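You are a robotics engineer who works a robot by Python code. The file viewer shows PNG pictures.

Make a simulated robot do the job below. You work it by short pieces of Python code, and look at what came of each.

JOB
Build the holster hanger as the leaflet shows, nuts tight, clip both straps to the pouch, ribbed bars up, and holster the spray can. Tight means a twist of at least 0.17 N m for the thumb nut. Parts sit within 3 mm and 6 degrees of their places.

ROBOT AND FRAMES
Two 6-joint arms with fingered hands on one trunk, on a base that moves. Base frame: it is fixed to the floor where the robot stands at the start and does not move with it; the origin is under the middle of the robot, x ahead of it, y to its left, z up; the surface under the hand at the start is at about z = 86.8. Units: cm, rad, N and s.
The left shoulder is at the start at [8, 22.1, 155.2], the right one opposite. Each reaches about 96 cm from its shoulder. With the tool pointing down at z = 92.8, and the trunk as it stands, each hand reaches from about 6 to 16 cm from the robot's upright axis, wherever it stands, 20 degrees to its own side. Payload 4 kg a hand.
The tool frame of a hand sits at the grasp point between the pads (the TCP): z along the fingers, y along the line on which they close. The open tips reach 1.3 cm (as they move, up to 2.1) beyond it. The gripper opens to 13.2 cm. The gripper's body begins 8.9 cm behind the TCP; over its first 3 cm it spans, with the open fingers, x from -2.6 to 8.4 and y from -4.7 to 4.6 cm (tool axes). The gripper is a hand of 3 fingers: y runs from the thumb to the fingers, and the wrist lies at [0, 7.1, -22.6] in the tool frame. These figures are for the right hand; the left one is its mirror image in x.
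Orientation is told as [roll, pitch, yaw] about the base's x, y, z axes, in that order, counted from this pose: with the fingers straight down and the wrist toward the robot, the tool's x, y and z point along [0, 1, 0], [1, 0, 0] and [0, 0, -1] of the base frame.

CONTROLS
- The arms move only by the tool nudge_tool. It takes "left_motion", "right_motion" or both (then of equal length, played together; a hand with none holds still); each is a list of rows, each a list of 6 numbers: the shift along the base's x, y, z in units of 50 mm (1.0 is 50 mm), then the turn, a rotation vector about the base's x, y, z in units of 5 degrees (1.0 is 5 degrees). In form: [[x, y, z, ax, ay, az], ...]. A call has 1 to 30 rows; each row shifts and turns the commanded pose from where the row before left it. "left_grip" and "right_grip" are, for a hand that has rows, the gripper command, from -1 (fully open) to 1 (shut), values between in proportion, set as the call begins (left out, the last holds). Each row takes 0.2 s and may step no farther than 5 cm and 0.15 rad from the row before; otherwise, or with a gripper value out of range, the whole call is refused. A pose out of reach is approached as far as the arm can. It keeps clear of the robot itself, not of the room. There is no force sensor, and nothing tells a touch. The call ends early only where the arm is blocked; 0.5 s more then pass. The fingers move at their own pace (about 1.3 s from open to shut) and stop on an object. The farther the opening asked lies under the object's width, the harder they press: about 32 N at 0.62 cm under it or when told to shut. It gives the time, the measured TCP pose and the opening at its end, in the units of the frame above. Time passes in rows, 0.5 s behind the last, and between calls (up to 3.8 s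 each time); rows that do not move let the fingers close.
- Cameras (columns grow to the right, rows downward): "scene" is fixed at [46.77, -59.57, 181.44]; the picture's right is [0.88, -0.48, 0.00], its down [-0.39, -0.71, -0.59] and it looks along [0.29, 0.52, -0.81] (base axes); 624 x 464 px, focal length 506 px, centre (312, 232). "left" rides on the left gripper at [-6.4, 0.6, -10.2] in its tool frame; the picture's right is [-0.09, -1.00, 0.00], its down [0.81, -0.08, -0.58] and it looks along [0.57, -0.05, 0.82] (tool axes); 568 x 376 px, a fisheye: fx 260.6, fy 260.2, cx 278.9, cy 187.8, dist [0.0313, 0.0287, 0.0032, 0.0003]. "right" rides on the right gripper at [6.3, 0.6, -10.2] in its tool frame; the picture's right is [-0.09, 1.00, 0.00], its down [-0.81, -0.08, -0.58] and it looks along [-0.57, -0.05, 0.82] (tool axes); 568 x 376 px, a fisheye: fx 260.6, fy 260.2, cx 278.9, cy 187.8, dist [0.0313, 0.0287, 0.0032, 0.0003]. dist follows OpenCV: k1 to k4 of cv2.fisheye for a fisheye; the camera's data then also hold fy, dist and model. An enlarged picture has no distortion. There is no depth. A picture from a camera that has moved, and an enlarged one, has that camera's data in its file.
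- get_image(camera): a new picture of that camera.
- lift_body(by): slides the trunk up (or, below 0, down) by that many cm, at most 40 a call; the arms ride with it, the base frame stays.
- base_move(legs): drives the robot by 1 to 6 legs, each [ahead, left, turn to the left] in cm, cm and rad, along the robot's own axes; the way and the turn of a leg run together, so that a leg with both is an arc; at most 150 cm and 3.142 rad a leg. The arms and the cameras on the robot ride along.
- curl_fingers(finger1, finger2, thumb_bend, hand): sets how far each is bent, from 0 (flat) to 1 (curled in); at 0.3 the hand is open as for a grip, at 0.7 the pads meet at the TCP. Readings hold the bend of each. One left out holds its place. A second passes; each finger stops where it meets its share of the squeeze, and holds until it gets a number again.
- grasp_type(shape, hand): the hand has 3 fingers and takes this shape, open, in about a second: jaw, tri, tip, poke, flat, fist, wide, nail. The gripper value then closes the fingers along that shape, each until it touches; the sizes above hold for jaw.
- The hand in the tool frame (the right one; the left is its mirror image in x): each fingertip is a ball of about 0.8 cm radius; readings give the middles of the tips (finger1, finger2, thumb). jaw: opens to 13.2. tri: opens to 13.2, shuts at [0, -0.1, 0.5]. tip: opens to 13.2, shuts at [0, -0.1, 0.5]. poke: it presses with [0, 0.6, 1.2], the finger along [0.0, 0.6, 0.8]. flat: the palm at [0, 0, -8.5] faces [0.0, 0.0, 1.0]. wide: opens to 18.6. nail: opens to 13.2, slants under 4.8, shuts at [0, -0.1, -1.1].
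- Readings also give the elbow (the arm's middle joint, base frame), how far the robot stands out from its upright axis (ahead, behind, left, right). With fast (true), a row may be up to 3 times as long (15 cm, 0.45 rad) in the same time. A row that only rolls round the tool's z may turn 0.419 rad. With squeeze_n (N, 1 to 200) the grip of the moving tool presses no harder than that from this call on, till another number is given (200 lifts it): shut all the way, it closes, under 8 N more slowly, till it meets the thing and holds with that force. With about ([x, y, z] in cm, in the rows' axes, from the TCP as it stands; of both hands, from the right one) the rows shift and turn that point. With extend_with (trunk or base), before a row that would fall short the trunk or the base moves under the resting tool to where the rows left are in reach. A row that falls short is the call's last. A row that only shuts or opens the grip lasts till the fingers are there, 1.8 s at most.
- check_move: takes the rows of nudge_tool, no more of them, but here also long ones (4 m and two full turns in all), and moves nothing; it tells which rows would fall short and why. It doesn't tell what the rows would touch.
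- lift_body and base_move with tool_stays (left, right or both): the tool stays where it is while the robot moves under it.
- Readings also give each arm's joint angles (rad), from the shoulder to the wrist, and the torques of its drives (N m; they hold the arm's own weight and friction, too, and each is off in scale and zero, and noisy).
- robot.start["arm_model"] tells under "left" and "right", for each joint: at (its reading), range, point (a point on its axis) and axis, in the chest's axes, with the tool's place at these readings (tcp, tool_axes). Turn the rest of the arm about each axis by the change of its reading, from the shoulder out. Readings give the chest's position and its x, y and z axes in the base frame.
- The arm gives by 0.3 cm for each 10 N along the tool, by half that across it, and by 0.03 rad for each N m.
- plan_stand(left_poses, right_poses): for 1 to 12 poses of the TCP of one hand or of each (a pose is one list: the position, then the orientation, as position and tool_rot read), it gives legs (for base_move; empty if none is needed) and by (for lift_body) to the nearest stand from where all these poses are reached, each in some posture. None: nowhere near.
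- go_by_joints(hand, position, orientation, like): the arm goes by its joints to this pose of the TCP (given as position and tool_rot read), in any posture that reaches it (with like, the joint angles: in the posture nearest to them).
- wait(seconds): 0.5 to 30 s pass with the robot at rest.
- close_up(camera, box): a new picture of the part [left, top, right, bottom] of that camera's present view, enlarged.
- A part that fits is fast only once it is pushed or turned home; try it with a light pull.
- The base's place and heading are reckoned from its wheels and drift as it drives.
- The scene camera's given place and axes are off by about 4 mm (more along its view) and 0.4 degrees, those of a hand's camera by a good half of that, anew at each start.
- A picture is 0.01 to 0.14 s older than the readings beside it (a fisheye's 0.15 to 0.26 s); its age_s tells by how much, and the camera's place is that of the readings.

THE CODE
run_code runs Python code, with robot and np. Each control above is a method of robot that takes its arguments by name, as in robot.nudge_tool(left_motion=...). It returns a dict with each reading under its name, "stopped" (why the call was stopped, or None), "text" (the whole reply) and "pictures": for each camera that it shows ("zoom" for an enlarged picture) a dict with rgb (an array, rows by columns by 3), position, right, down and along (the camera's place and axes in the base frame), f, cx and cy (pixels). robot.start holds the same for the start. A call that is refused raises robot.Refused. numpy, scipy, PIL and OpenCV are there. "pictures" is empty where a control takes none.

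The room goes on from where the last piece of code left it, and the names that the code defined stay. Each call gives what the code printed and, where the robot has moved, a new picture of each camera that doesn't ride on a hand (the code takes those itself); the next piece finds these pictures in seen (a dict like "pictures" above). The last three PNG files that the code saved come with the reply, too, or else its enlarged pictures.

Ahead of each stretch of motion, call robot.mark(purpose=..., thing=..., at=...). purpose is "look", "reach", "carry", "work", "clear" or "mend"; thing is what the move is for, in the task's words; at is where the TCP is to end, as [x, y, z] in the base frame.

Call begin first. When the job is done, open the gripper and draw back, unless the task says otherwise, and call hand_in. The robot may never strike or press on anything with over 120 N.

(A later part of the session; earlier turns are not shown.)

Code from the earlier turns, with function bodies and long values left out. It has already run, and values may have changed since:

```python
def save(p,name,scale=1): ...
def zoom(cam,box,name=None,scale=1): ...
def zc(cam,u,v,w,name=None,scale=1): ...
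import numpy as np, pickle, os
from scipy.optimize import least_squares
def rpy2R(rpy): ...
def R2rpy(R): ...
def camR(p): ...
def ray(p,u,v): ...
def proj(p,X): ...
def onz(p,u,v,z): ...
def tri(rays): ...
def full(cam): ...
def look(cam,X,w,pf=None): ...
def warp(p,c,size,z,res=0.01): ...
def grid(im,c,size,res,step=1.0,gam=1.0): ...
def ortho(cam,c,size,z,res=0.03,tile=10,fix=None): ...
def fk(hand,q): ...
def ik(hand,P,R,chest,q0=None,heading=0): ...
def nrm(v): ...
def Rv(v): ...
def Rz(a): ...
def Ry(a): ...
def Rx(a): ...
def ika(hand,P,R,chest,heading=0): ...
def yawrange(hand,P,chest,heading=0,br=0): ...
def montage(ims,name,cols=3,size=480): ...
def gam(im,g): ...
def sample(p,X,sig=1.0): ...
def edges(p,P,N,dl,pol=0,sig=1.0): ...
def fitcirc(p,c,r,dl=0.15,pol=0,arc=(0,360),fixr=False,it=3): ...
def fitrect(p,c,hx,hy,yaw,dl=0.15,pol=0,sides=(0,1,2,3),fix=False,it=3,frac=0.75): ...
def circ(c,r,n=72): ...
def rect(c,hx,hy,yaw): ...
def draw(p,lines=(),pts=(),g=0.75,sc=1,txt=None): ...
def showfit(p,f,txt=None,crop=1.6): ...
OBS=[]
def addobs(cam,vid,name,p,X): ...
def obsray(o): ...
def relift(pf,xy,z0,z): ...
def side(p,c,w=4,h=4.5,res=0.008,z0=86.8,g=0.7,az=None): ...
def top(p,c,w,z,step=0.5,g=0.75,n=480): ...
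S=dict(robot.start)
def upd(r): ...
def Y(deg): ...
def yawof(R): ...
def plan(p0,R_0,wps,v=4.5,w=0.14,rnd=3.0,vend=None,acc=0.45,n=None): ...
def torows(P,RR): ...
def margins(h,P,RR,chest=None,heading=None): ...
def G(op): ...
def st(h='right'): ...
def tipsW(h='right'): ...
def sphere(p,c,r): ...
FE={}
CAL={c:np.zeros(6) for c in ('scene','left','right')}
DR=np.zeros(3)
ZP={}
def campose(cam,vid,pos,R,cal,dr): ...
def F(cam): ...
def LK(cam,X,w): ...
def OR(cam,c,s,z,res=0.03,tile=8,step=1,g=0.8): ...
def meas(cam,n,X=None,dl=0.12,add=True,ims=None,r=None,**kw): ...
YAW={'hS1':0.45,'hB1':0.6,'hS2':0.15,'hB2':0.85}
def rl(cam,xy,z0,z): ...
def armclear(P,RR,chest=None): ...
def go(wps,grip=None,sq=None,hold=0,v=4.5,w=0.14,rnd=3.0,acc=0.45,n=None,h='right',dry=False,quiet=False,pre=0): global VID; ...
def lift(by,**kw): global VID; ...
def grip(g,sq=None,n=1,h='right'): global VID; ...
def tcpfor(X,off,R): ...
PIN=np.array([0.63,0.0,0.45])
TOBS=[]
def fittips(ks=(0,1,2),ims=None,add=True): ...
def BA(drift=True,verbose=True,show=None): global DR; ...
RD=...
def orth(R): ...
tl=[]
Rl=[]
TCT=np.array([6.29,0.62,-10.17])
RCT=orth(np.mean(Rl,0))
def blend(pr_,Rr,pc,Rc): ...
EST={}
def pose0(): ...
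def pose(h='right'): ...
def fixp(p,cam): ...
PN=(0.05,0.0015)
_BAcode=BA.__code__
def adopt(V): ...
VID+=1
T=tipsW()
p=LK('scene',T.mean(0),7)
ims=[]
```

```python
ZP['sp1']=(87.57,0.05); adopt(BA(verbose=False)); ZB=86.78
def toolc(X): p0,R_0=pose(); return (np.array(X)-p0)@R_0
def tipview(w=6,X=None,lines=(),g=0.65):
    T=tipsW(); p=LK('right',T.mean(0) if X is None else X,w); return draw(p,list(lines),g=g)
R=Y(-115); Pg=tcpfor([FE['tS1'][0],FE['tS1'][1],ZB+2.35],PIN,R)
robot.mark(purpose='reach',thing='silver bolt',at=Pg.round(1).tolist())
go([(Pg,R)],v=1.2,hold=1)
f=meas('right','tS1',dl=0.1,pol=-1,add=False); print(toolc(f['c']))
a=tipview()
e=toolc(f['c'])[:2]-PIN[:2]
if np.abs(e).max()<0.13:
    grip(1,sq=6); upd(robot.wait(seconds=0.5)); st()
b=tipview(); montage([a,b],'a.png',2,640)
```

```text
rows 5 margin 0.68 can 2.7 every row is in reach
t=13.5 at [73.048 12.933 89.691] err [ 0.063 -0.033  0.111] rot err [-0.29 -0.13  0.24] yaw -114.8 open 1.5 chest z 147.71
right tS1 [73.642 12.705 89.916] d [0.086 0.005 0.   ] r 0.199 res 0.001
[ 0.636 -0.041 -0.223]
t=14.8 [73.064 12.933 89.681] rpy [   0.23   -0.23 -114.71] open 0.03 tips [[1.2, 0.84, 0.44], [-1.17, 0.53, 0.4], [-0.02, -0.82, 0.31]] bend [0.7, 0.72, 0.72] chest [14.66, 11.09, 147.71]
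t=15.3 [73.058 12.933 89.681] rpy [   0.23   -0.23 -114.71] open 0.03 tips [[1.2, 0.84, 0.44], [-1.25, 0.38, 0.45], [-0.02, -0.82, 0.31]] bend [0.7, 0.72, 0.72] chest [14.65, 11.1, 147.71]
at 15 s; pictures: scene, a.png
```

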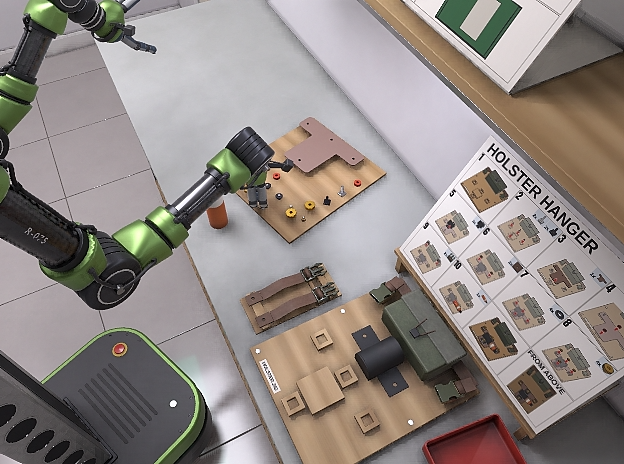

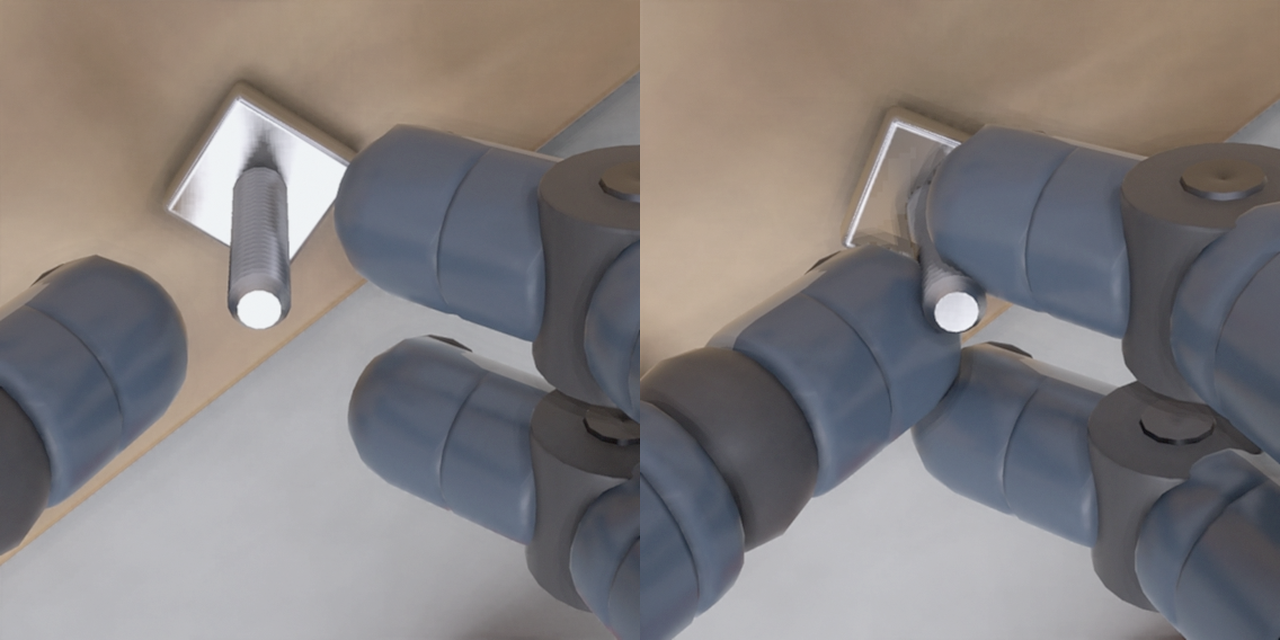

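```python
robot.mark(purpose='carry',thing='silver bolt',at=[57.6,-32.6,90.6])
p0,R_0=pose(); Zpick=p0[2]
def headview(Xh,g=0.7,n=620,w=3.0):
    p=LK('right',Xh,w*1.2); return top(p,Xh,w,Xh[2],0.5,g=g,n=n),p
Xh=np.array([73.6,12.7,87.28]); a,_=headview(Xh); f=meas('right','tS1',X=FE['tS1']+[0.05,-0.15,0],dl=0.15,pol=-1,add=False); print(toolc(f['c']))
go([(p0+[0,0,0.7],R_0)],v=0.6,hold=1); st()
b,_=headview(Xh+[0,0,0.7]); f=meas('right','tS1',X=f['c']+[0,0,0.7],dl=0.15,pol=-1,add=False); print(toolc(f['c']))
montage([a,b,tipview(),draw(LK('scene',Xh+[0,0,1],6))],'a.png',2,620)
```

```text
right tS1 [73.456 12.573 89.916] d [-0.099 -0.127  0.   ] r 0.205 res 0.004
[ 0.513  0.161 -0.233]
rows 4 margin 0.72 can 2.8 every row is in reach
t=16.2 at [72.966 13.041 90.38 ] err [-0.092  0.108 -0.001] rot err [0.06 0.06 0.02] yaw -114.7 open 0.03 chest z 147.71
t=16.2 [72.966 13.041 90.38 ] rpy [   0.23   -0.23 -114.71] open 0.03 tips [[1.2, 0.84, 0.44], [-1.25, 0.38, 0.45], [-0.02, -0.82, 0.31]] bend [0.7, 0.72, 0.72] chest [14.65, 11.1, 147.71]
right tS1 [73.368 12.684 90.616] d [-0.188 -0.016  0.7  ] r 0.205 res 0.003
[ 0.515  0.157 -0.235]
at 16 s; pictures: scene, a.png
```

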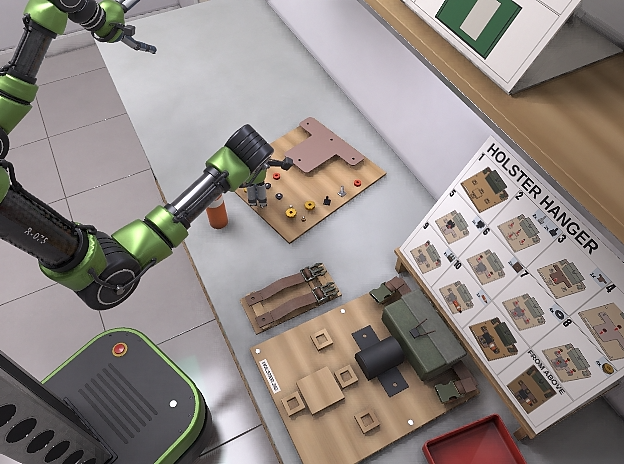

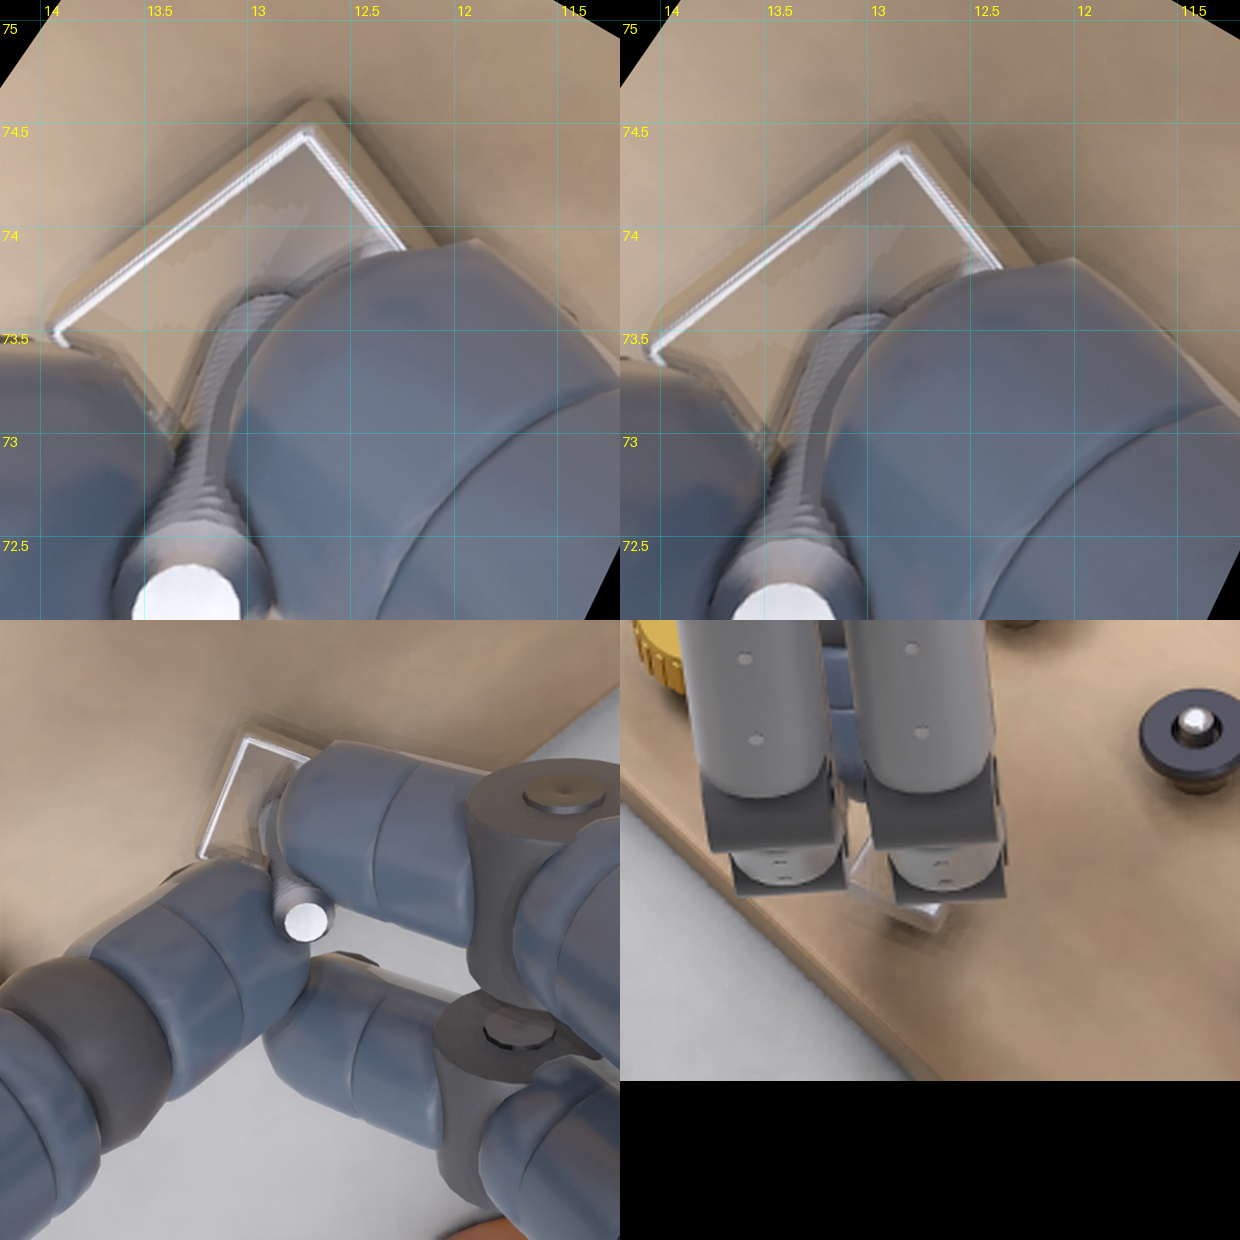

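```python
def seg(a,b,n,mode,k=14,t=(0.1,0.9)):
    u=np.linspace(t[0],t[1],k)[:,None]; return (np.array(a,float)*(1-u)+np.array(b,float)*u,np.tile(np.array(n,float),(k,1)),mode)
def arc(c,r,mode,a=(0,360),k=24):
    t=np.radians(np.linspace(a[0],a[1],k,endpoint=False)); N=np.c_[np.cos(t),np.sin(t),0*t]; return (np.array(c,float)+r*N,N,mode)
def hidden(p,X,m=0.05):
    """points hidden by the fingers (capsules that lean outward and up from the tips)"""
    p0,R_0=pose(); o=p['position']; d=X-o; D=np.linalg.norm(d,axis=1); d=d/D[:,None]; hid=np.zeros(len(X),bool)
    for t,r_,sg in zip(S['right_fingertips'],(0.82,0.82,0.93),(1,1,-1)):
        for s_ in np.linspace(0,4,9):
            c=p0+R_0@(np.array(t)+s_*np.array([0,sg*0.66,-0.75])); a=(c-o)@d.T
            hid|=(np.linalg.norm(c-o-d*a[:,None],axis=1)<r_+m+0.04*s_)&(a<D+0.2)
    return hid
def fit6(p,t,R,feats,sp=(1,1,0.05),sr=(0.1,0.1,0.5),dls=(0.15,0.1,0.06,0.04),hide=True,piv=(0,0,0)):
    t0=np.array(t,float); Rq=R.copy(); x=np.zeros(6); piv=np.array(piv,float); ps=p if isinstance(p,list) else [p]
    def T(x): R_=Rv(x[3:])@Rq; return t0+x[:3]+Rq@piv-R_@piv,R_
    for dl in dls:
        t,R=T(x); M=[]
        for p in ps:
          for P,N,mode in feats:
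            X=P@R.T+t; Nw=N@R.T; uv=proj(p,X); ok=(uv>3).all(1)&(uv[:,0]<p['rgb'].shape[1]-3)&(uv[:,1]<p['rgb'].shape[0]-3)
            if hide: ok&=~hidden(p,X)
            if not ok.any(): continue
            X,Nw,Pk=X[ok],Nw[ok],P[ok]
            if mode=='ridge':
                tt=np.linspace(-dl,dl,41); V=np.nan_to_num(sample(p,X[:,None]+Nw[:,None]*tt[None,:,None],2.0).sum(2)); E=X+Nw*tt[V.argmax(1)][:,None]; w=V.max(1)-np.median(V,1)
            else: E,w=edges(p,X,Nw,dl,mode)
            w=np.minimum(w/(np.median(w)+1e-9),1.2); d=E-p['position']; d/=np.linalg.norm(d,axis=1)[:,None]
            tg=np.cross(R[:,2],Nw); bad=np.linalg.norm(tg,axis=1)<0.3; tg[bad]=np.cross(d[bad],Nw[bad]); n=np.cross(d,tg); n/=np.linalg.norm(n,axis=1)[:,None]
            M.append((Pk,E,n,w))
        Pk,E,n,w=[np.concatenate(a) for a in zip(*M)]
        def f(x):
            t,R=T(x); e=((Pk@R.T+t-E)*n).sum(1)*w/0.03; c=max(0.5,dl/0.12); e=np.sign(e)*c*np.sqrt(np.log1p((e/c)**2)); return np.r_[e,x[:3]/sp,x[3:]/sr]
        s=least_squares(f,x); x=s.x
    t,R=T(x); sd=np.sqrt(np.diag(np.linalg.inv(s.jac.T@s.jac)))
    return dict(t=t,R=R,E=E,x=x,sd=sd,res=np.median(abs(s.fun[:-6]))*0.03,n=len(E))
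def sq(h,z,mode): return [seg([h,-h,z],[h,h,z],[1,0,0],mode),seg([h,h,z],[-h,h,z],[0,1,0],mode),seg([-h,h,z],[-h,-h,z],[-1,0,0],mode),seg([-h,-h,z],[h,-h,z],[0,-1,0],mode)]
def boltlines(t,R,L): return [x@R.T+t for x in (rect([0,0,0.5],0.78,0.78,0),rect([0,0,0],0.8,0.8,0),circ([0,0,L],0.2),np.array([[0,0,0],[0,0,L]]))]
def rep(f,name=''):
    t,R=f['t'],f['R']; print(name,t,'tilt',np.degrees([-R[1,2],R[0,2]]).round(1),'yaw %.1f'%np.degrees(np.arctan2(R[1,0],R[0,0])),'sd',f['sd'][:3],np.degrees(f['sd'][3:]).round(1),'res %.3f n %d'%(f['res'],f['n']))
SILV=sq(0.77,0.49,'ridge')+[arc([0,0,3.13],0.199,-1)]
p=LK('right',[73.3,12.8,89],3.6)
f=fit6(p,[73.27,12.99,87.52],Rx(0.1)@Rz(np.radians(39)),SILV,sp=(1,1,0.05),dls=(0.1,0.06,0.04)); rep(f)
draw(p,boltlines(f['t'],f['R'],3.13),[f['E']],sc=1.5).save('a.png')
def hold(f): p0,R_0=pose(); return (R_0.T@(f['t']-p0),R_0.T@f['R'])
def held(H): p0,R_0=pose(); return p0+R_0@H[0],R_0@H[1]
def toolfor(H,t,R): Rt=R@H[1].T; return np.array(t,float)-Rt@H[0],Rt
H=hold(f); print(H[0])
```

```text
[73.255 13.032 87.524] tilt [6.4 2.1] yaw 37.3 sd [0.021 0.02  0.049] [0.4 0.5 1.1] res 0.001 n 46
[ 0.258 -0.122  2.856]
at 16 s; pictures: a.png
```

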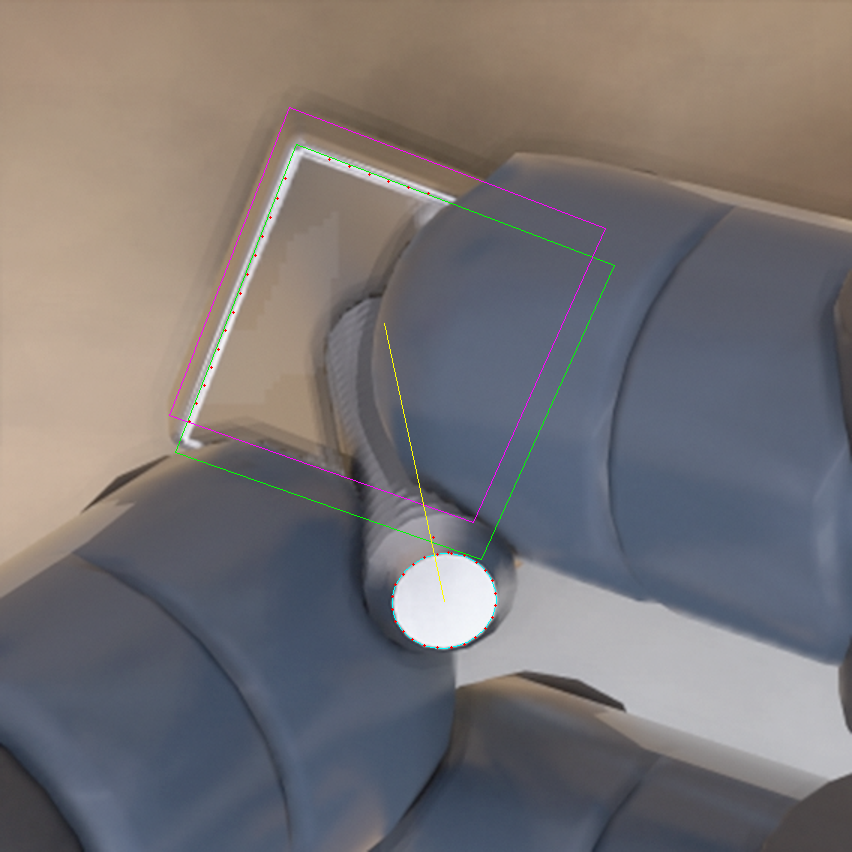

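```python
SILV=sq(0.745,0.49,'ridge')+[arc([0,0,3.13],0.199,-1)]
f=fit6(p,f['t'],f['R'],SILV,sp=(1,1,0.05),dls=(0.06,0.04)); rep(f); H=hold(f)
JY=-0.031+DR[2]; ZK=FE['pF'][2]; print(JY,ZK)
Pt,Rt=toolfor(H,FE['pF']+[0,0,1.3],Rz(JY)); print(Pt,np.degrees(R2rpy(Rt)))
p0,R_0=pose()
go([(p0+[0,0,5.5],R_0),(Pt+[0,0,3.5],Rt),(Pt,Rt)],v=[3,4.5,1.8],hold=1)
st(); t,R=held(H); p=LK('right',t+[0,0,1.2],3.6); f=fit6(p,t,R,SILV,sp=(1,1,0.02),dls=(0.1,0.06,0.04)); rep(f); print(hold(f)[0],H[0])
save(F('right'),'a.png',2)
p=LK('right',t,7); draw(p,boltlines(f['t'],f['R'],3.13)+[rect(FE['pF'],1.68,1.68,JY),rect(FE['pF'],0.98,0.98,JY)],[f['E']],sc=1.5).save('b.png')
```

```text
[73.302 13.024 87.531] tilt [6.3 1.4] yaw 37.4 sd [0.021 0.02  0.049] [0.4 0.5 1.1] res 0.002 n 47
-0.03772993987177248 88.36191304930087
[ 57.547 -32.061  92.482] [   4.083   -5.372 -154.672]
rows 17 margin 0.35 can 3.0 every row is in reach
t=20.3 at [ 57.503 -32.177  92.43 ] err [-0.044 -0.116 -0.052] rot err [-0.09 -0.06  0.31] yaw -154.4 open 0.03 chest z 147.82
t=20.3 [ 57.503 -32.177  92.43 ] rpy [   4.24   -5.39 -154.35] open 0.03 tips [[1.24, 0.72, 0.44], [-1.25, 0.38, 0.45], [-0.02, -0.82, 0.31]] bend [0.7, 0.72, 0.71] chest [14.42, 10.96, 147.82]
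 [ 57.633 -32.777  89.612] tilt [-2.   0.6] yaw -1.8 sd [0.011 0.021 0.02 ] [0.5 0.3 1.1] res 0.002 n 45
[ 0.389 -0.121  2.855] [ 0.304 -0.134  2.849]
at 20 s; pictures: scene, a.png, b.png
```

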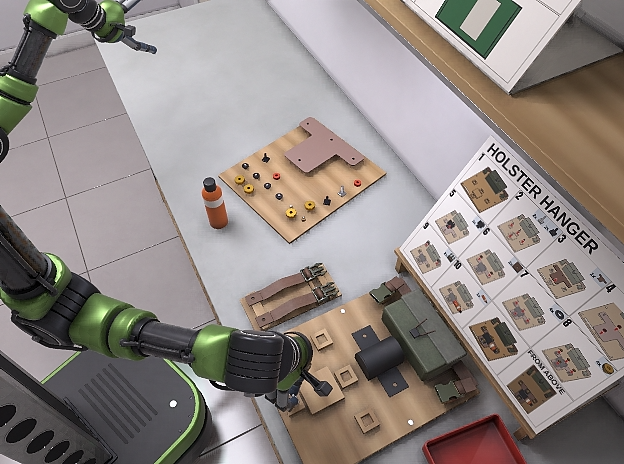

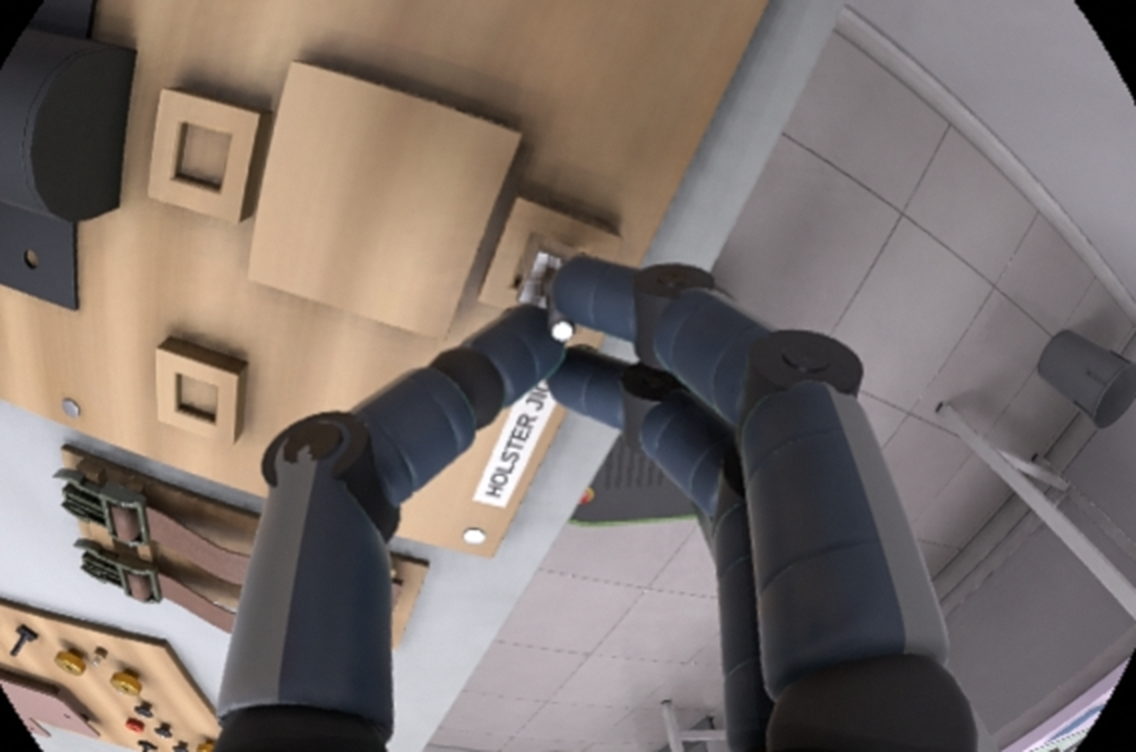

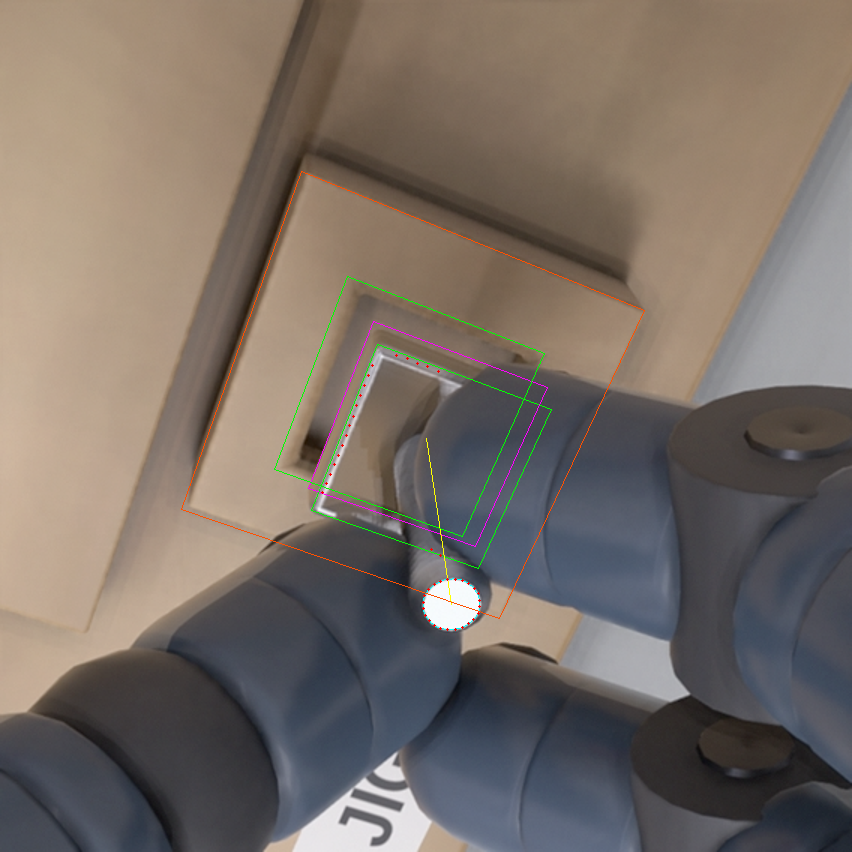

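```python
H=hold(f)
def fitpocket(n,ims=None,add=True,dl=0.12):
    X=FE[n]; p=LK('right',X,6)
    if p is None: return
    f=fit6(p,X,Rz(JY),sq(1.68,0,0),sp=(1,1,1e-3),sr=(1e-4,1e-4,0.004),dls=(dl,0.06,0.04))
    print(n,f['t']-X,'sd',f['sd'][:2],'res %.3f n %d'%(f['res'],f['n']))
    if ims is not None: ims.append(draw(p,[rect([0,0,0],1.68,1.68,0)@f['R'].T+f['t']],[f['E']]))
    if add: addobs('right',VID,n,p,f['t'])
ims=[]
for n in ('pF','pB','pL'): fitpocket(n,ims)
for n in ('s1','s2'): meas('right',n,ims=ims,dl=0.12)
montage(ims,'a.png',3,450)
adopt(BA(show=['pF','pB','pL','pR','sp1','hS2'])); JY=-0.031+DR[2]
t,R=held(H); p=LK('right',t+[0,0,1.2],3.6); f=fit6(p,t,R,SILV,sp=(1,1,0.02),dls=(0.1,0.06,0.04)); rep(f); H=hold(f); print(H[0],f['t']-FE['pF'])
```

```text
pF [ 0.03  -0.004 -0.   ] sd [0.009 0.009] res 0.002 n 33
pB [-0.156 -0.021 -0.   ] sd [0.01  0.009] res 0.011 n 56
pL [-0.15  -0.138 -0.   ] sd [0.01  0.011] res 0.010 n 56
right s1 [ 56.556 -20.165  87.517] d [-0.002 -0.185  0.   ] r 0.442 res 0.006
right s2 [ 75.482 -20.872  87.516] d [-0.162 -0.126  0.   ] r 0.459 res 0.015
right [-0.053 -0.028  0.178] [-0.081 -0.285 -0.032] +- [0.043 0.043 0.067] [0.094 0.095 0.088]
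drift [-0.074 -0.358 -0.007] rms 0.008 worst [(('right', 9, 's2'), 0.028), (('scene', 0, 'n2'), 0.024), (('left', 0, 'n2'), 0.022), (('scene', 0, 's2'), 0.02)]
 view ('right', 1) [-0.006  0.019 -0.044] [ 0.03 -0.   -0.01]
 view ('right', 2) [-0.013  0.018 -0.005] [ 0.01  0.02 -0.  ]
 view ('right', 5) [ 0.011 -0.006  0.034] [ 0.01 -0.02 -0.01]
 view ('right', 9) [ 0.002 -0.012  0.117] [ 0.01  0.01 -0.01]
  hS2 [92.322  6.757 87.275] [0.071 0.072 0.064]
  pB [ 68.768 -32.996  88.255] [0.067 0.064 0.096]
  pF [ 57.623 -32.538  88.256] [0.064 0.064 0.096]
  pL [ 68.537 -24.204  88.253] [0.06  0.061 0.096]
  pR [ 67.803 -41.734  88.257] [0.076 0.075 0.097]
  sp1 [80.9   19.6   87.565] [0.063 0.063 0.046]
 [ 57.637 -32.795  89.731] tilt [-2.1  0.6] yaw -1.8 sd [0.011 0.021 0.02 ] [0.5 0.3 1.1] res 0.002 n 45
[ 0.399 -0.12   2.855] [ 0.014 -0.258  1.475]
at 20 s; pictures: a.png
```

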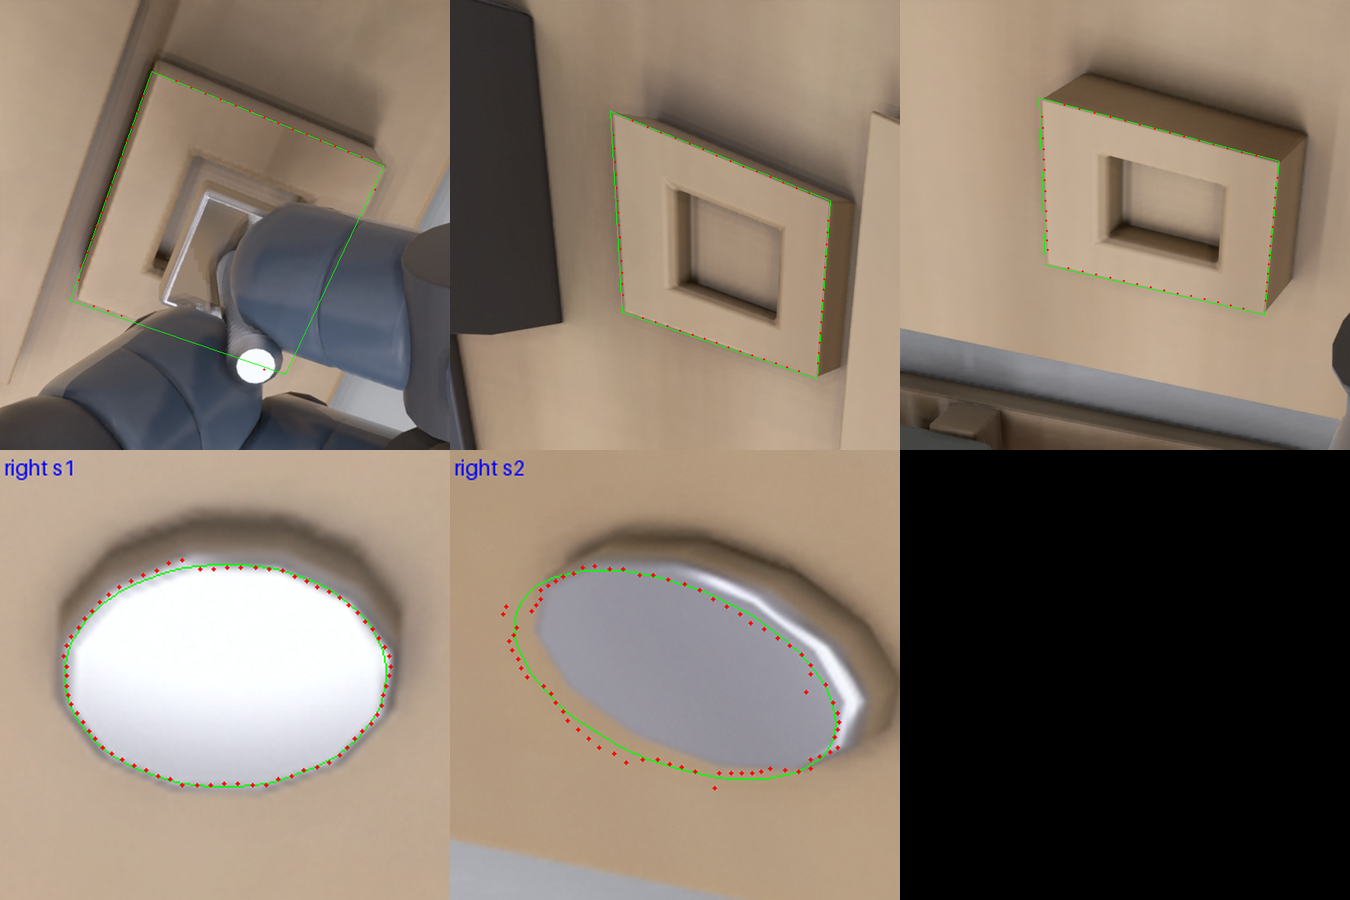

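```python
OBS[:]=[o for o in OBS if not(o[1]==VID and o[2]=='s2')]
for n in ('pB','pL'): meas('right',n,dl=0.06)
adopt(BA(show=['pF','pB','pL','pR','sp1','hS2']))
def inhand(model,L,show=None):
    global H
    t,R=held(H); p=LK('right',t+[0,0,1.2],3.6); f=fit6(p,t,R,model,sp=(1,1,0.01),dls=(0.1,0.06,0.04)); rep(f,'held'); H=hold(f); return f
f=inhand(SILV,3.13); print(H[0],f['t']-FE['pF'])
Rk=Rz(JY-np.arctan2(f['R'][1,0],f['R'][0,0]))@f['R']
Pt,Rt=toolfor(H,FE['pF']+[0,0,0.2],Rk)
go([(Pt+[0,0,0.7],Rt),(Pt,Rt)],v=0.7,rnd=0.2,hold=1)
def resect(names):
    """the hand's pose from the jig's marks in this view"""
    p0,R_0=pose(); rs=[]
    for o in OBS:
        if o[0]=='right' and o[1]==VID and o[2] in names: rs.append((FE[o[2]],o[5]))
    a,Ra=pose0()[0]; c=CAL['right']
    def T(x): return a+x[:3],Rv(x[3:])@Ra
    def f(x):
        t,R=T(x); pos=t+R@(TCT+RCT@c[:3]); Rc=R@RCT@Rv(c[3:])
        return np.r_[np.concatenate([np.cross(X-pos,Rc@d)/0.018 for X,d in rs]),x[:3]/0.08,x[3:]/0.0015]
    s=least_squares(f,np.zeros(6),loss='soft_l1',f_scale=2); EST[S['time_s']][1]=T(s.x); print('resect',s.x[:3],np.degrees(s.x[3:]).round(2),'res',np.round(np.linalg.norm(s.fun[:-6].reshape(-1,3),axis=1)*0.018,3))
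for n in ('pB','pL'): meas('right',n,dl=0.2,it=4)
resect(['pB','pL']); fitpocket('pF',add=False,dl=0.06)
f=inhand(SILV,3.13); print(H[0],f['t']-FE['pF'])
def pocketview(n,f,L,name='b.png'):
    p=LK('right',FE[n]+[0,0,0.5],5); draw(p,boltlines(f['t'],f['R'],L)+[rect(FE[n],1.69,1.69,JY),rect(FE[n],0.98,0.98,JY)],[f['E']],sc=1.5).save(name)
pocketview('pF',f,3.13)
```

```text
right pB [ 68.74  -33.018  88.255] d [-0.028 -0.022  0.   ] 1.682 1.681 yaw -2.4 res 0.003
right pL [ 68.508 -24.227  88.253] d [-0.029 -0.023  0.   ] 1.684 1.681 yaw -2.4 res 0.002
right [-0.037 -0.036  0.186] [-0.09  -0.338 -0.058] +- [0.044 0.044 0.067] [0.094 0.101 0.09 ]
drift [-0.068 -0.358 -0.007] rms 0.007 worst [(('scene', 0, 'n2'), 0.024), (('left', 0, 'n2'), 0.022), (('right', 9, 'pF'), 0.021), (('right', 0, 'pF'), 0.014)]
 view ('right', 1) [-0.008  0.017 -0.049] [ 0.02  0.01 -0.01]
 view ('right', 2) [-0.012  0.017 -0.008] [ 0.    0.03 -0.  ]
 view ('right', 5) [ 0.012 -0.004  0.035] [ 0.01 -0.02 -0.01]
 view ('right', 9) [-0.    -0.013  0.128] [ 0.01 -0.04 -0.  ]
  hS2 [92.324  6.756 87.276] [0.071 0.072 0.064]
  pB [ 68.774 -32.999  88.248] [0.068 0.064 0.097]
  pF [ 57.63  -32.537  88.25 ] [0.064 0.064 0.097]
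  pL [ 68.542 -24.203  88.249] [0.061 0.061 0.097]
  pR [ 67.808 -41.733  88.251] [0.076 0.075 0.097]
  sp1 [80.902 19.598 87.569] [0.063 0.063 0.046]
held [ 57.648 -32.799  89.741] tilt [-2.   0.5] yaw -1.8 sd [0.011 0.02  0.01 ] [0.4 0.3 1.1] res 0.002 n 45
[ 0.403 -0.12   2.855] [ 0.018 -0.262  1.49 ]
rows 5 margin 0.43 can 30.7 every row is in reach
t=21.4 at [ 57.558 -31.929  91.238] err [ 0.061 -0.005 -0.029] rot err [ 0.03  0.11 -0.07] yaw -154.8 open 0.03 chest z 147.82
right pB [ 68.706 -33.048  88.248] d [-0.068 -0.048  0.   ] 1.669 1.664 yaw -2.4 res 0.003
right pL [ 68.469 -24.335  88.249] d [-0.073 -0.133  0.   ] 1.669 1.670 yaw -2.4 res 0.002
resect [0.005 0.024 0.097] [ 0.02 -0.02  0.  ] res [0.005 0.008]
pF [ 0.012 -0.003 -0.   ] sd [0.008 0.008] res 0.002 n 33
held [ 57.69  -32.511  88.518] tilt [-1.9  0.6] yaw -2.3 sd [0.011 0.021 0.01 ] [0.4 0.3 1.1] res 0.002 n 45
[ 0.399 -0.121  2.854] [0.06  0.026 0.268]
at 21 s; pictures: scene, b.png
```

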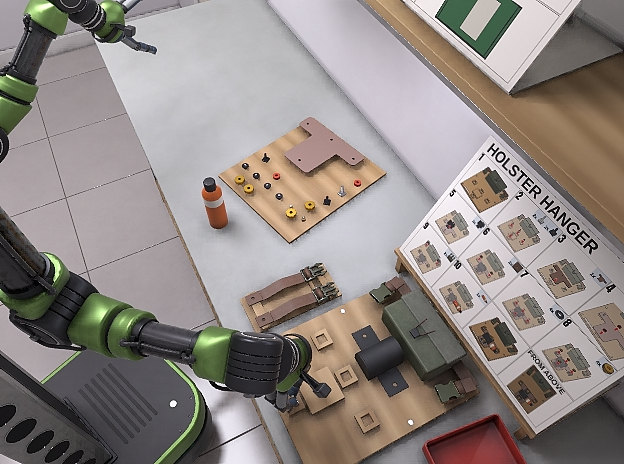

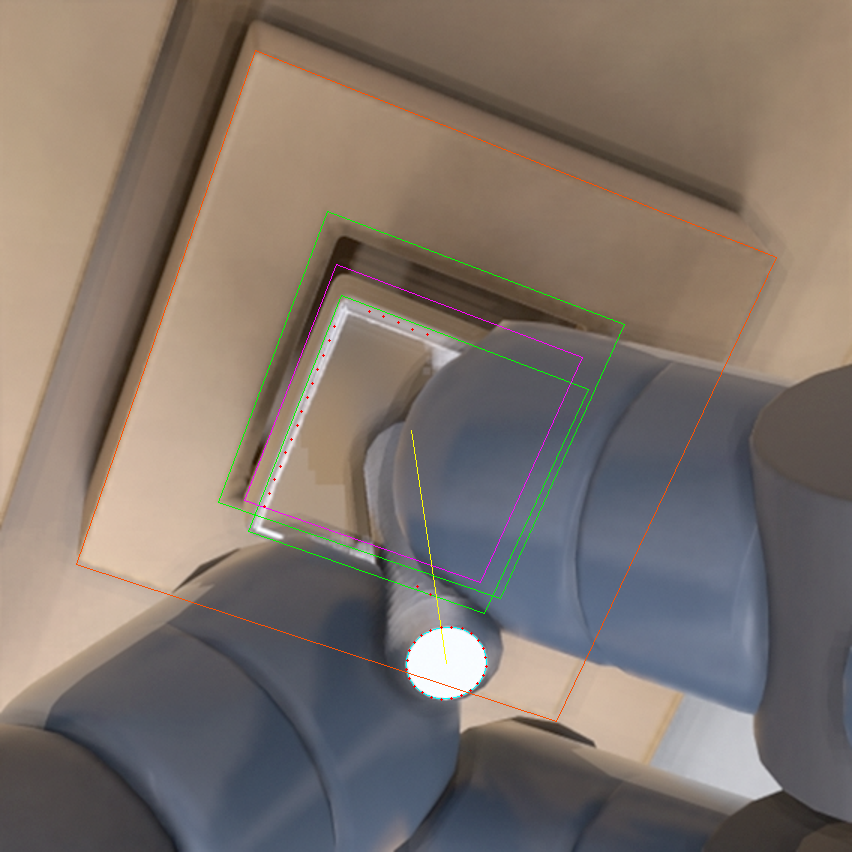

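```python
p0,R_0=pose(); d=FE['pF']+[0,0,-0.45]-f['t']
go([(p0+d,R_0)],v=0.5,hold=0)
f=inhand(SILV,3.13); print(H[0],f['t']-FE['pF']); pocketview('pF',f,3.13,'a.png')
robot.mark(purpose='clear',thing='silver bolt',at=(pose()[0]+[0,0,4]).round(1).tolist())
grip(G(1.6))
p=LK('right',FE['pF']+[0,0,0.5],5); draw(p,boltlines(FE['pF']+[0,0,-0.55],Rz(JY),3.13),sc=1.5).save('b.png')
```

```text
rows 4 margin 0.47 can 30.7 every row is in reach
t=22.6 at [ 57.543 -31.949  90.406] err [ 0.04  -0.018 -0.212] rot err [0.03 0.03 0.01] yaw -154.8 open 0.03 chest z 147.82
held [ 57.662 -32.53   87.588] tilt [-1.6  0.8] yaw -2.5 sd [0.011 0.022 0.01 ] [0.5 0.3 1.2] res 0.002 n 45
[ 0.375 -0.125  2.852] [ 0.032  0.007 -0.662]
t=23.7 [ 57.543 -31.939  90.426] rpy [   4.13   -5.39 -154.76] open 1.56 tips [[1.22, 1.63, 0.46], [-1.2, 1.49, 0.49], [0.0, -1.7, 0.32]] bend [0.65, 0.66, 0.65] chest [14.42, 10.97, 147.82]
at 24 s; pictures: scene, a.png, b.png
```

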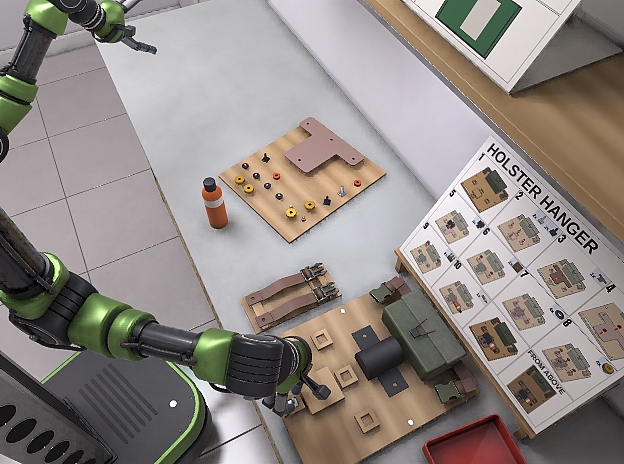

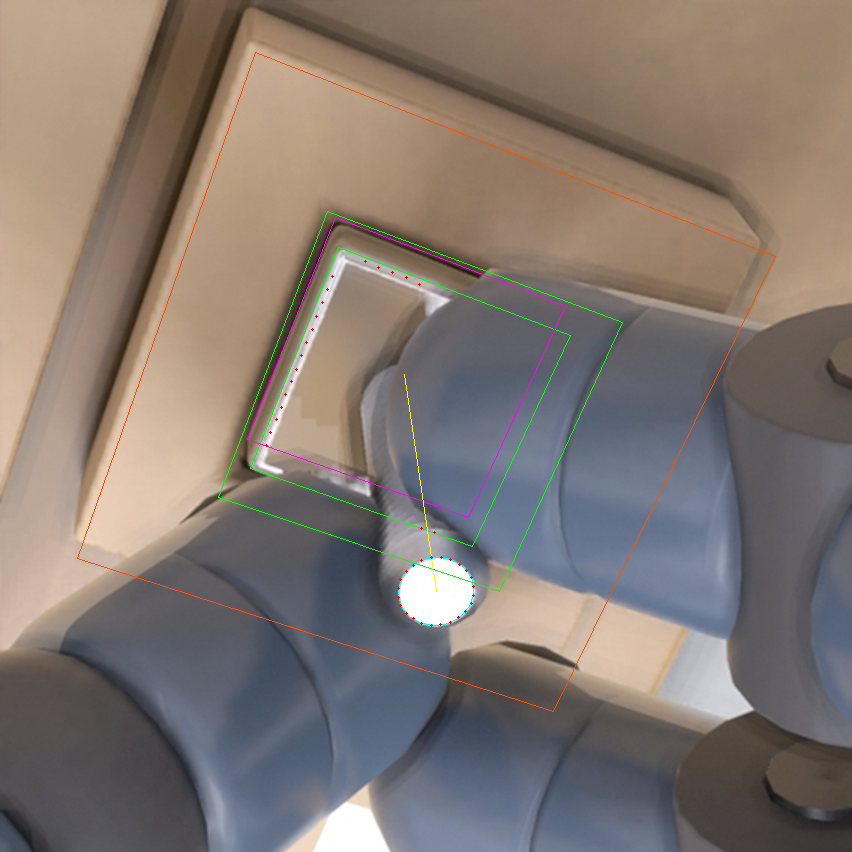

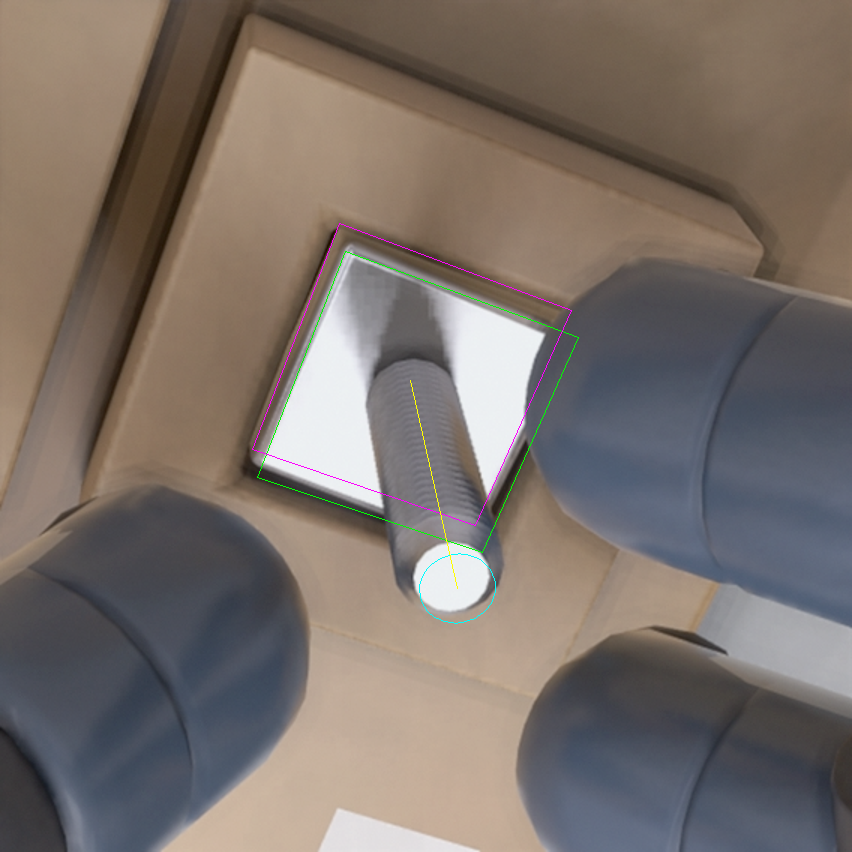

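```python
def resect_any(names,dl=0.15):
    for n in names:
        try: meas('right',n,dl=dl,it=4)
        except Exception as e: print(n,e)
    resect(names)
def upright(X,yaw): return np.array([X[0],X[1],ZB]),Rz(yaw)
R=Y(-125); Pg=tcpfor([FE['hS2'][0],FE['hS2'][1],ZB+2.35],PIN,R)
robot.mark(purpose='reach',thing='silver bolt',at=Pg.round(1).tolist())
p0,R_0=pose()
go([(p0+[0,0,5],R_0),(Pg+[-1,-1,5.5],R),(Pg+[0,0,2.2],R)],v=[3,4.5,2],hold=1,rnd=[2.5,3])
ims=[]; t,Rb=upright(FE['hS2'],YAW['hS2']); p=LK('right',t+[0,0,1.5],4)
f=fit6(p,t,Rb,sq(0.755,0.49,-1)+[arc([0,0,3.13],0.199,-1)],sp=(1,1,0.05),sr=(1e-3,1e-3,0.1),dls=(0.2,0.1,0.06,0.04)); rep(f); print(f['t']-t)
draw(p,boltlines(f['t'],f['R'],3.13),[f['E']],sc=1.2).save('b.png'); save(F('right'),'a.png',2)
```

```text
rows 17 margin 0.39 can 16.5 every row is in reach
t=27.4 at [91.792  7.141 91.799] err [-0.016  0.024  0.019] rot err [ 0.17  0.01 -0.12] yaw -125.1 open 1.55 chest z 147.73
 [92.52   6.775 86.757] tilt [ 0. -0.] yaw 15.0 sd [0.016 0.013 0.044] [0.1 0.1 1. ] res 0.003 n 80
[ 0.196  0.02  -0.023]
at 27 s; pictures: scene, b.png, a.png
```

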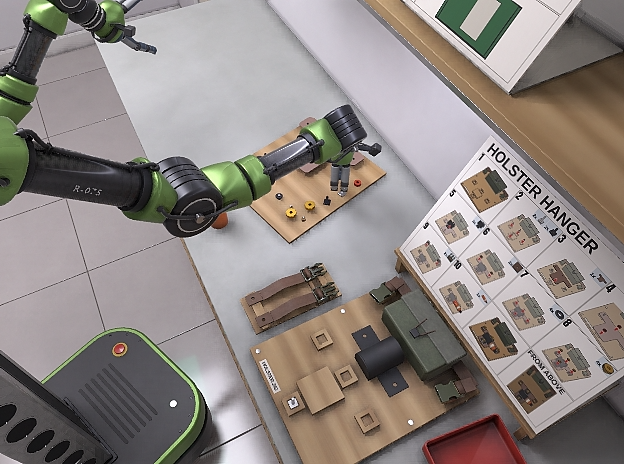

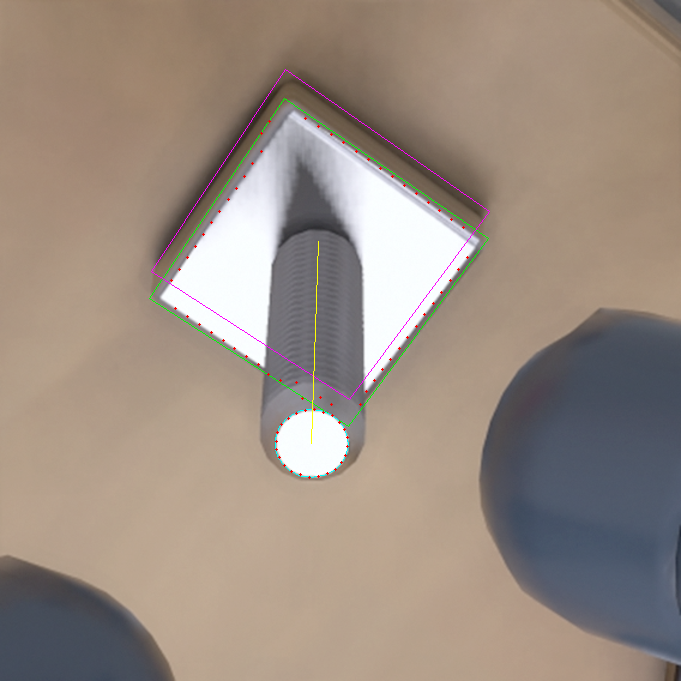

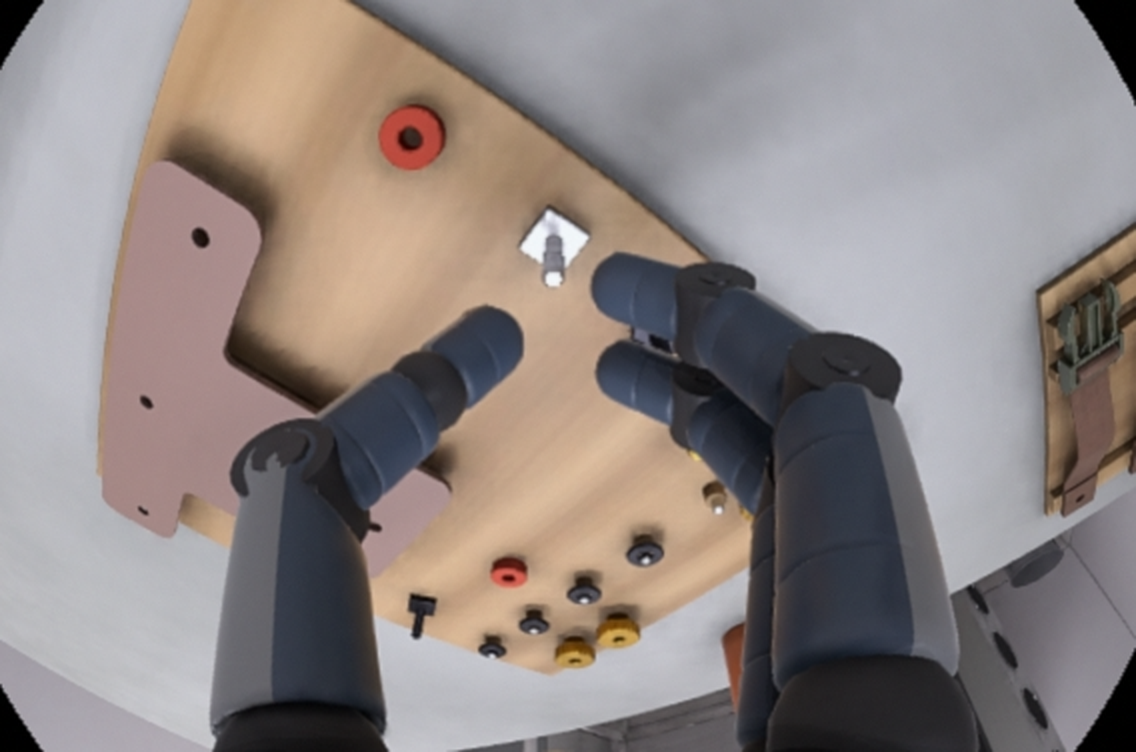

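```python
addobs('right',VID,'hS2',p,f['t']+[0,0,0.49]); ims=[]
for n in ('sp2','h4','h2','h3','sp1'): meas('right',n,X=FE[n]+[0.15,0,0],dl=0.2,it=4,ims=ims)
montage(ims,'c.png',5,280)
adopt(BA(show=['pF','sp1','hS2','hB2','hB1','sp2','h1','h2','h3','h4']))
print(toolc(FE['hS2']))
Pg=tcpfor([FE['hS2'][0],FE['hS2'][1],ZB+2.35],PIN,R)
go([(Pg,R)],v=1.2,hold=1)
t,Rb=upright(FE['hS2'],YAW['hS2']); p=LK('right',t+[0,0,1.5],4)
f=fit6(p,t,Rb,sq(0.755,0.49,-1)+[arc([0,0,3.13],0.199,-1)],sp=(1,1,0.05),sr=(1e-3,1e-3,0.1),dls=(0.2,0.1,0.06,0.04)); rep(f); e=toolc(f['t'])-PIN; print(e)
assert np.abs(e[:2]).max()<0.15
H=hold(f); grip(1,sq=5,n=1)
H=(H[0]+[-0.2,-0.08,-0.04],Rx(-0.08)@H[1]@Rz(0.15))
t,Rb=held(H); p=LK('right',t+[0,0,1.2],3.6); f=fit6(p,t,Rb,SILV,sp=(1,1,0.03),dls=(0.25,0.15,0.1,0.06,0.04)); rep(f); H=hold(f); print(H[0])
draw(p,boltlines(f['t'],f['R'],3.13),[f['E']],sc=1.2).save('b.png')
```

```text
right sp2 [97.543  7.627 87.569] d [0.19  0.013 0.   ] r 0.888 res 0.001
right h4 [100.495  14.371  88.325] d [ 0.161 -0.034  0.   ] r 0.353 res 0.001
right h2 [99.225 23.046 88.325] d [ 0.16  -0.079  0.   ] r 0.352 res 0.002
right h3 [96.787 31.48  88.325] d [ 0.167 -0.119  0.   ] r 0.351 res 0.002
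right sp1 [81.204 19.5   87.569] d [ 0.303 -0.098  0.   ] r 0.893 res 0.006
right [-0.031 -0.03   0.127] [-0.1   -0.359 -0.042] +- [0.043 0.042 0.06 ] [0.08  0.092 0.075]
drift [-0.053 -0.378 -0.007] rms 0.008 worst [(('scene', 0, 'n2'), 0.025), (('left', 0, 'n2'), 0.023), (('right', 9, 'pF'), 0.022), (('right', 9, 'pB'), 0.015)]
 view ('right', 5) [0.044 0.016 0.017] [ 0.01 -0.05 -0.02]
 view ('right', 9) [-0.    -0.033  0.083] [-0.01 -0.04 -0.01]
 view ('right', 10) [ 0.005 -0.002  0.036] [ 0.03 -0.02 -0.  ]
 view ('right', 13) [-0.078 -0.008  0.039] [0.01 0.07 0.02]
  h1 [88.219 20.762 88.343] [0.062 0.059 0.059]
  h2 [99.167 23.14  88.343] [0.072 0.068 0.059]
  h3 [96.719 31.625 88.345] [0.075 0.076 0.059]
  h4 [100.44   14.409  88.343] [0.069 0.064 0.06 ]
  hB1 [81.3   26.409 87.278] [0.062 0.065 0.055]
  hB2 [87.851  6.258 87.278] [0.058 0.055 0.055]
  hS2 [92.421  6.767 87.276] [0.06  0.054 0.054]
  pF [ 57.633 -32.574  88.22 ] [0.053 0.055 0.082]
  sp1 [80.978 19.628 87.557] [0.058 0.053 0.046]
  sp2 [97.47   7.634 87.557] [0.066 0.06  0.048]
[ 0.814 -0.106  4.566]
rows 5 margin 0.76 can 15.8 every row is in reach
t=28.8 at [92.096  7.101 89.543] err [ 0.191 -0.027 -0.037] rot err [-0.14 -0.34 -0.06] yaw -125.1 open 1.55 chest z 147.73
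 [92.407  6.717 86.749] tilt [-0.  0.] yaw 12.8 sd [0.019 0.016 0.043] [0.1 0.1 1.2] res 0.006 n 71
[-0.173  0.14   2.347]
Traceback (most recent call last):
  File "code43", line 11, in <module>
    assert np.abs(e[:2]).max()<0.15
           ^^^^^^^^^^^^^^^^^^^^^^^^
AssertionError
at 29 s; pictures: scene, c.png
```

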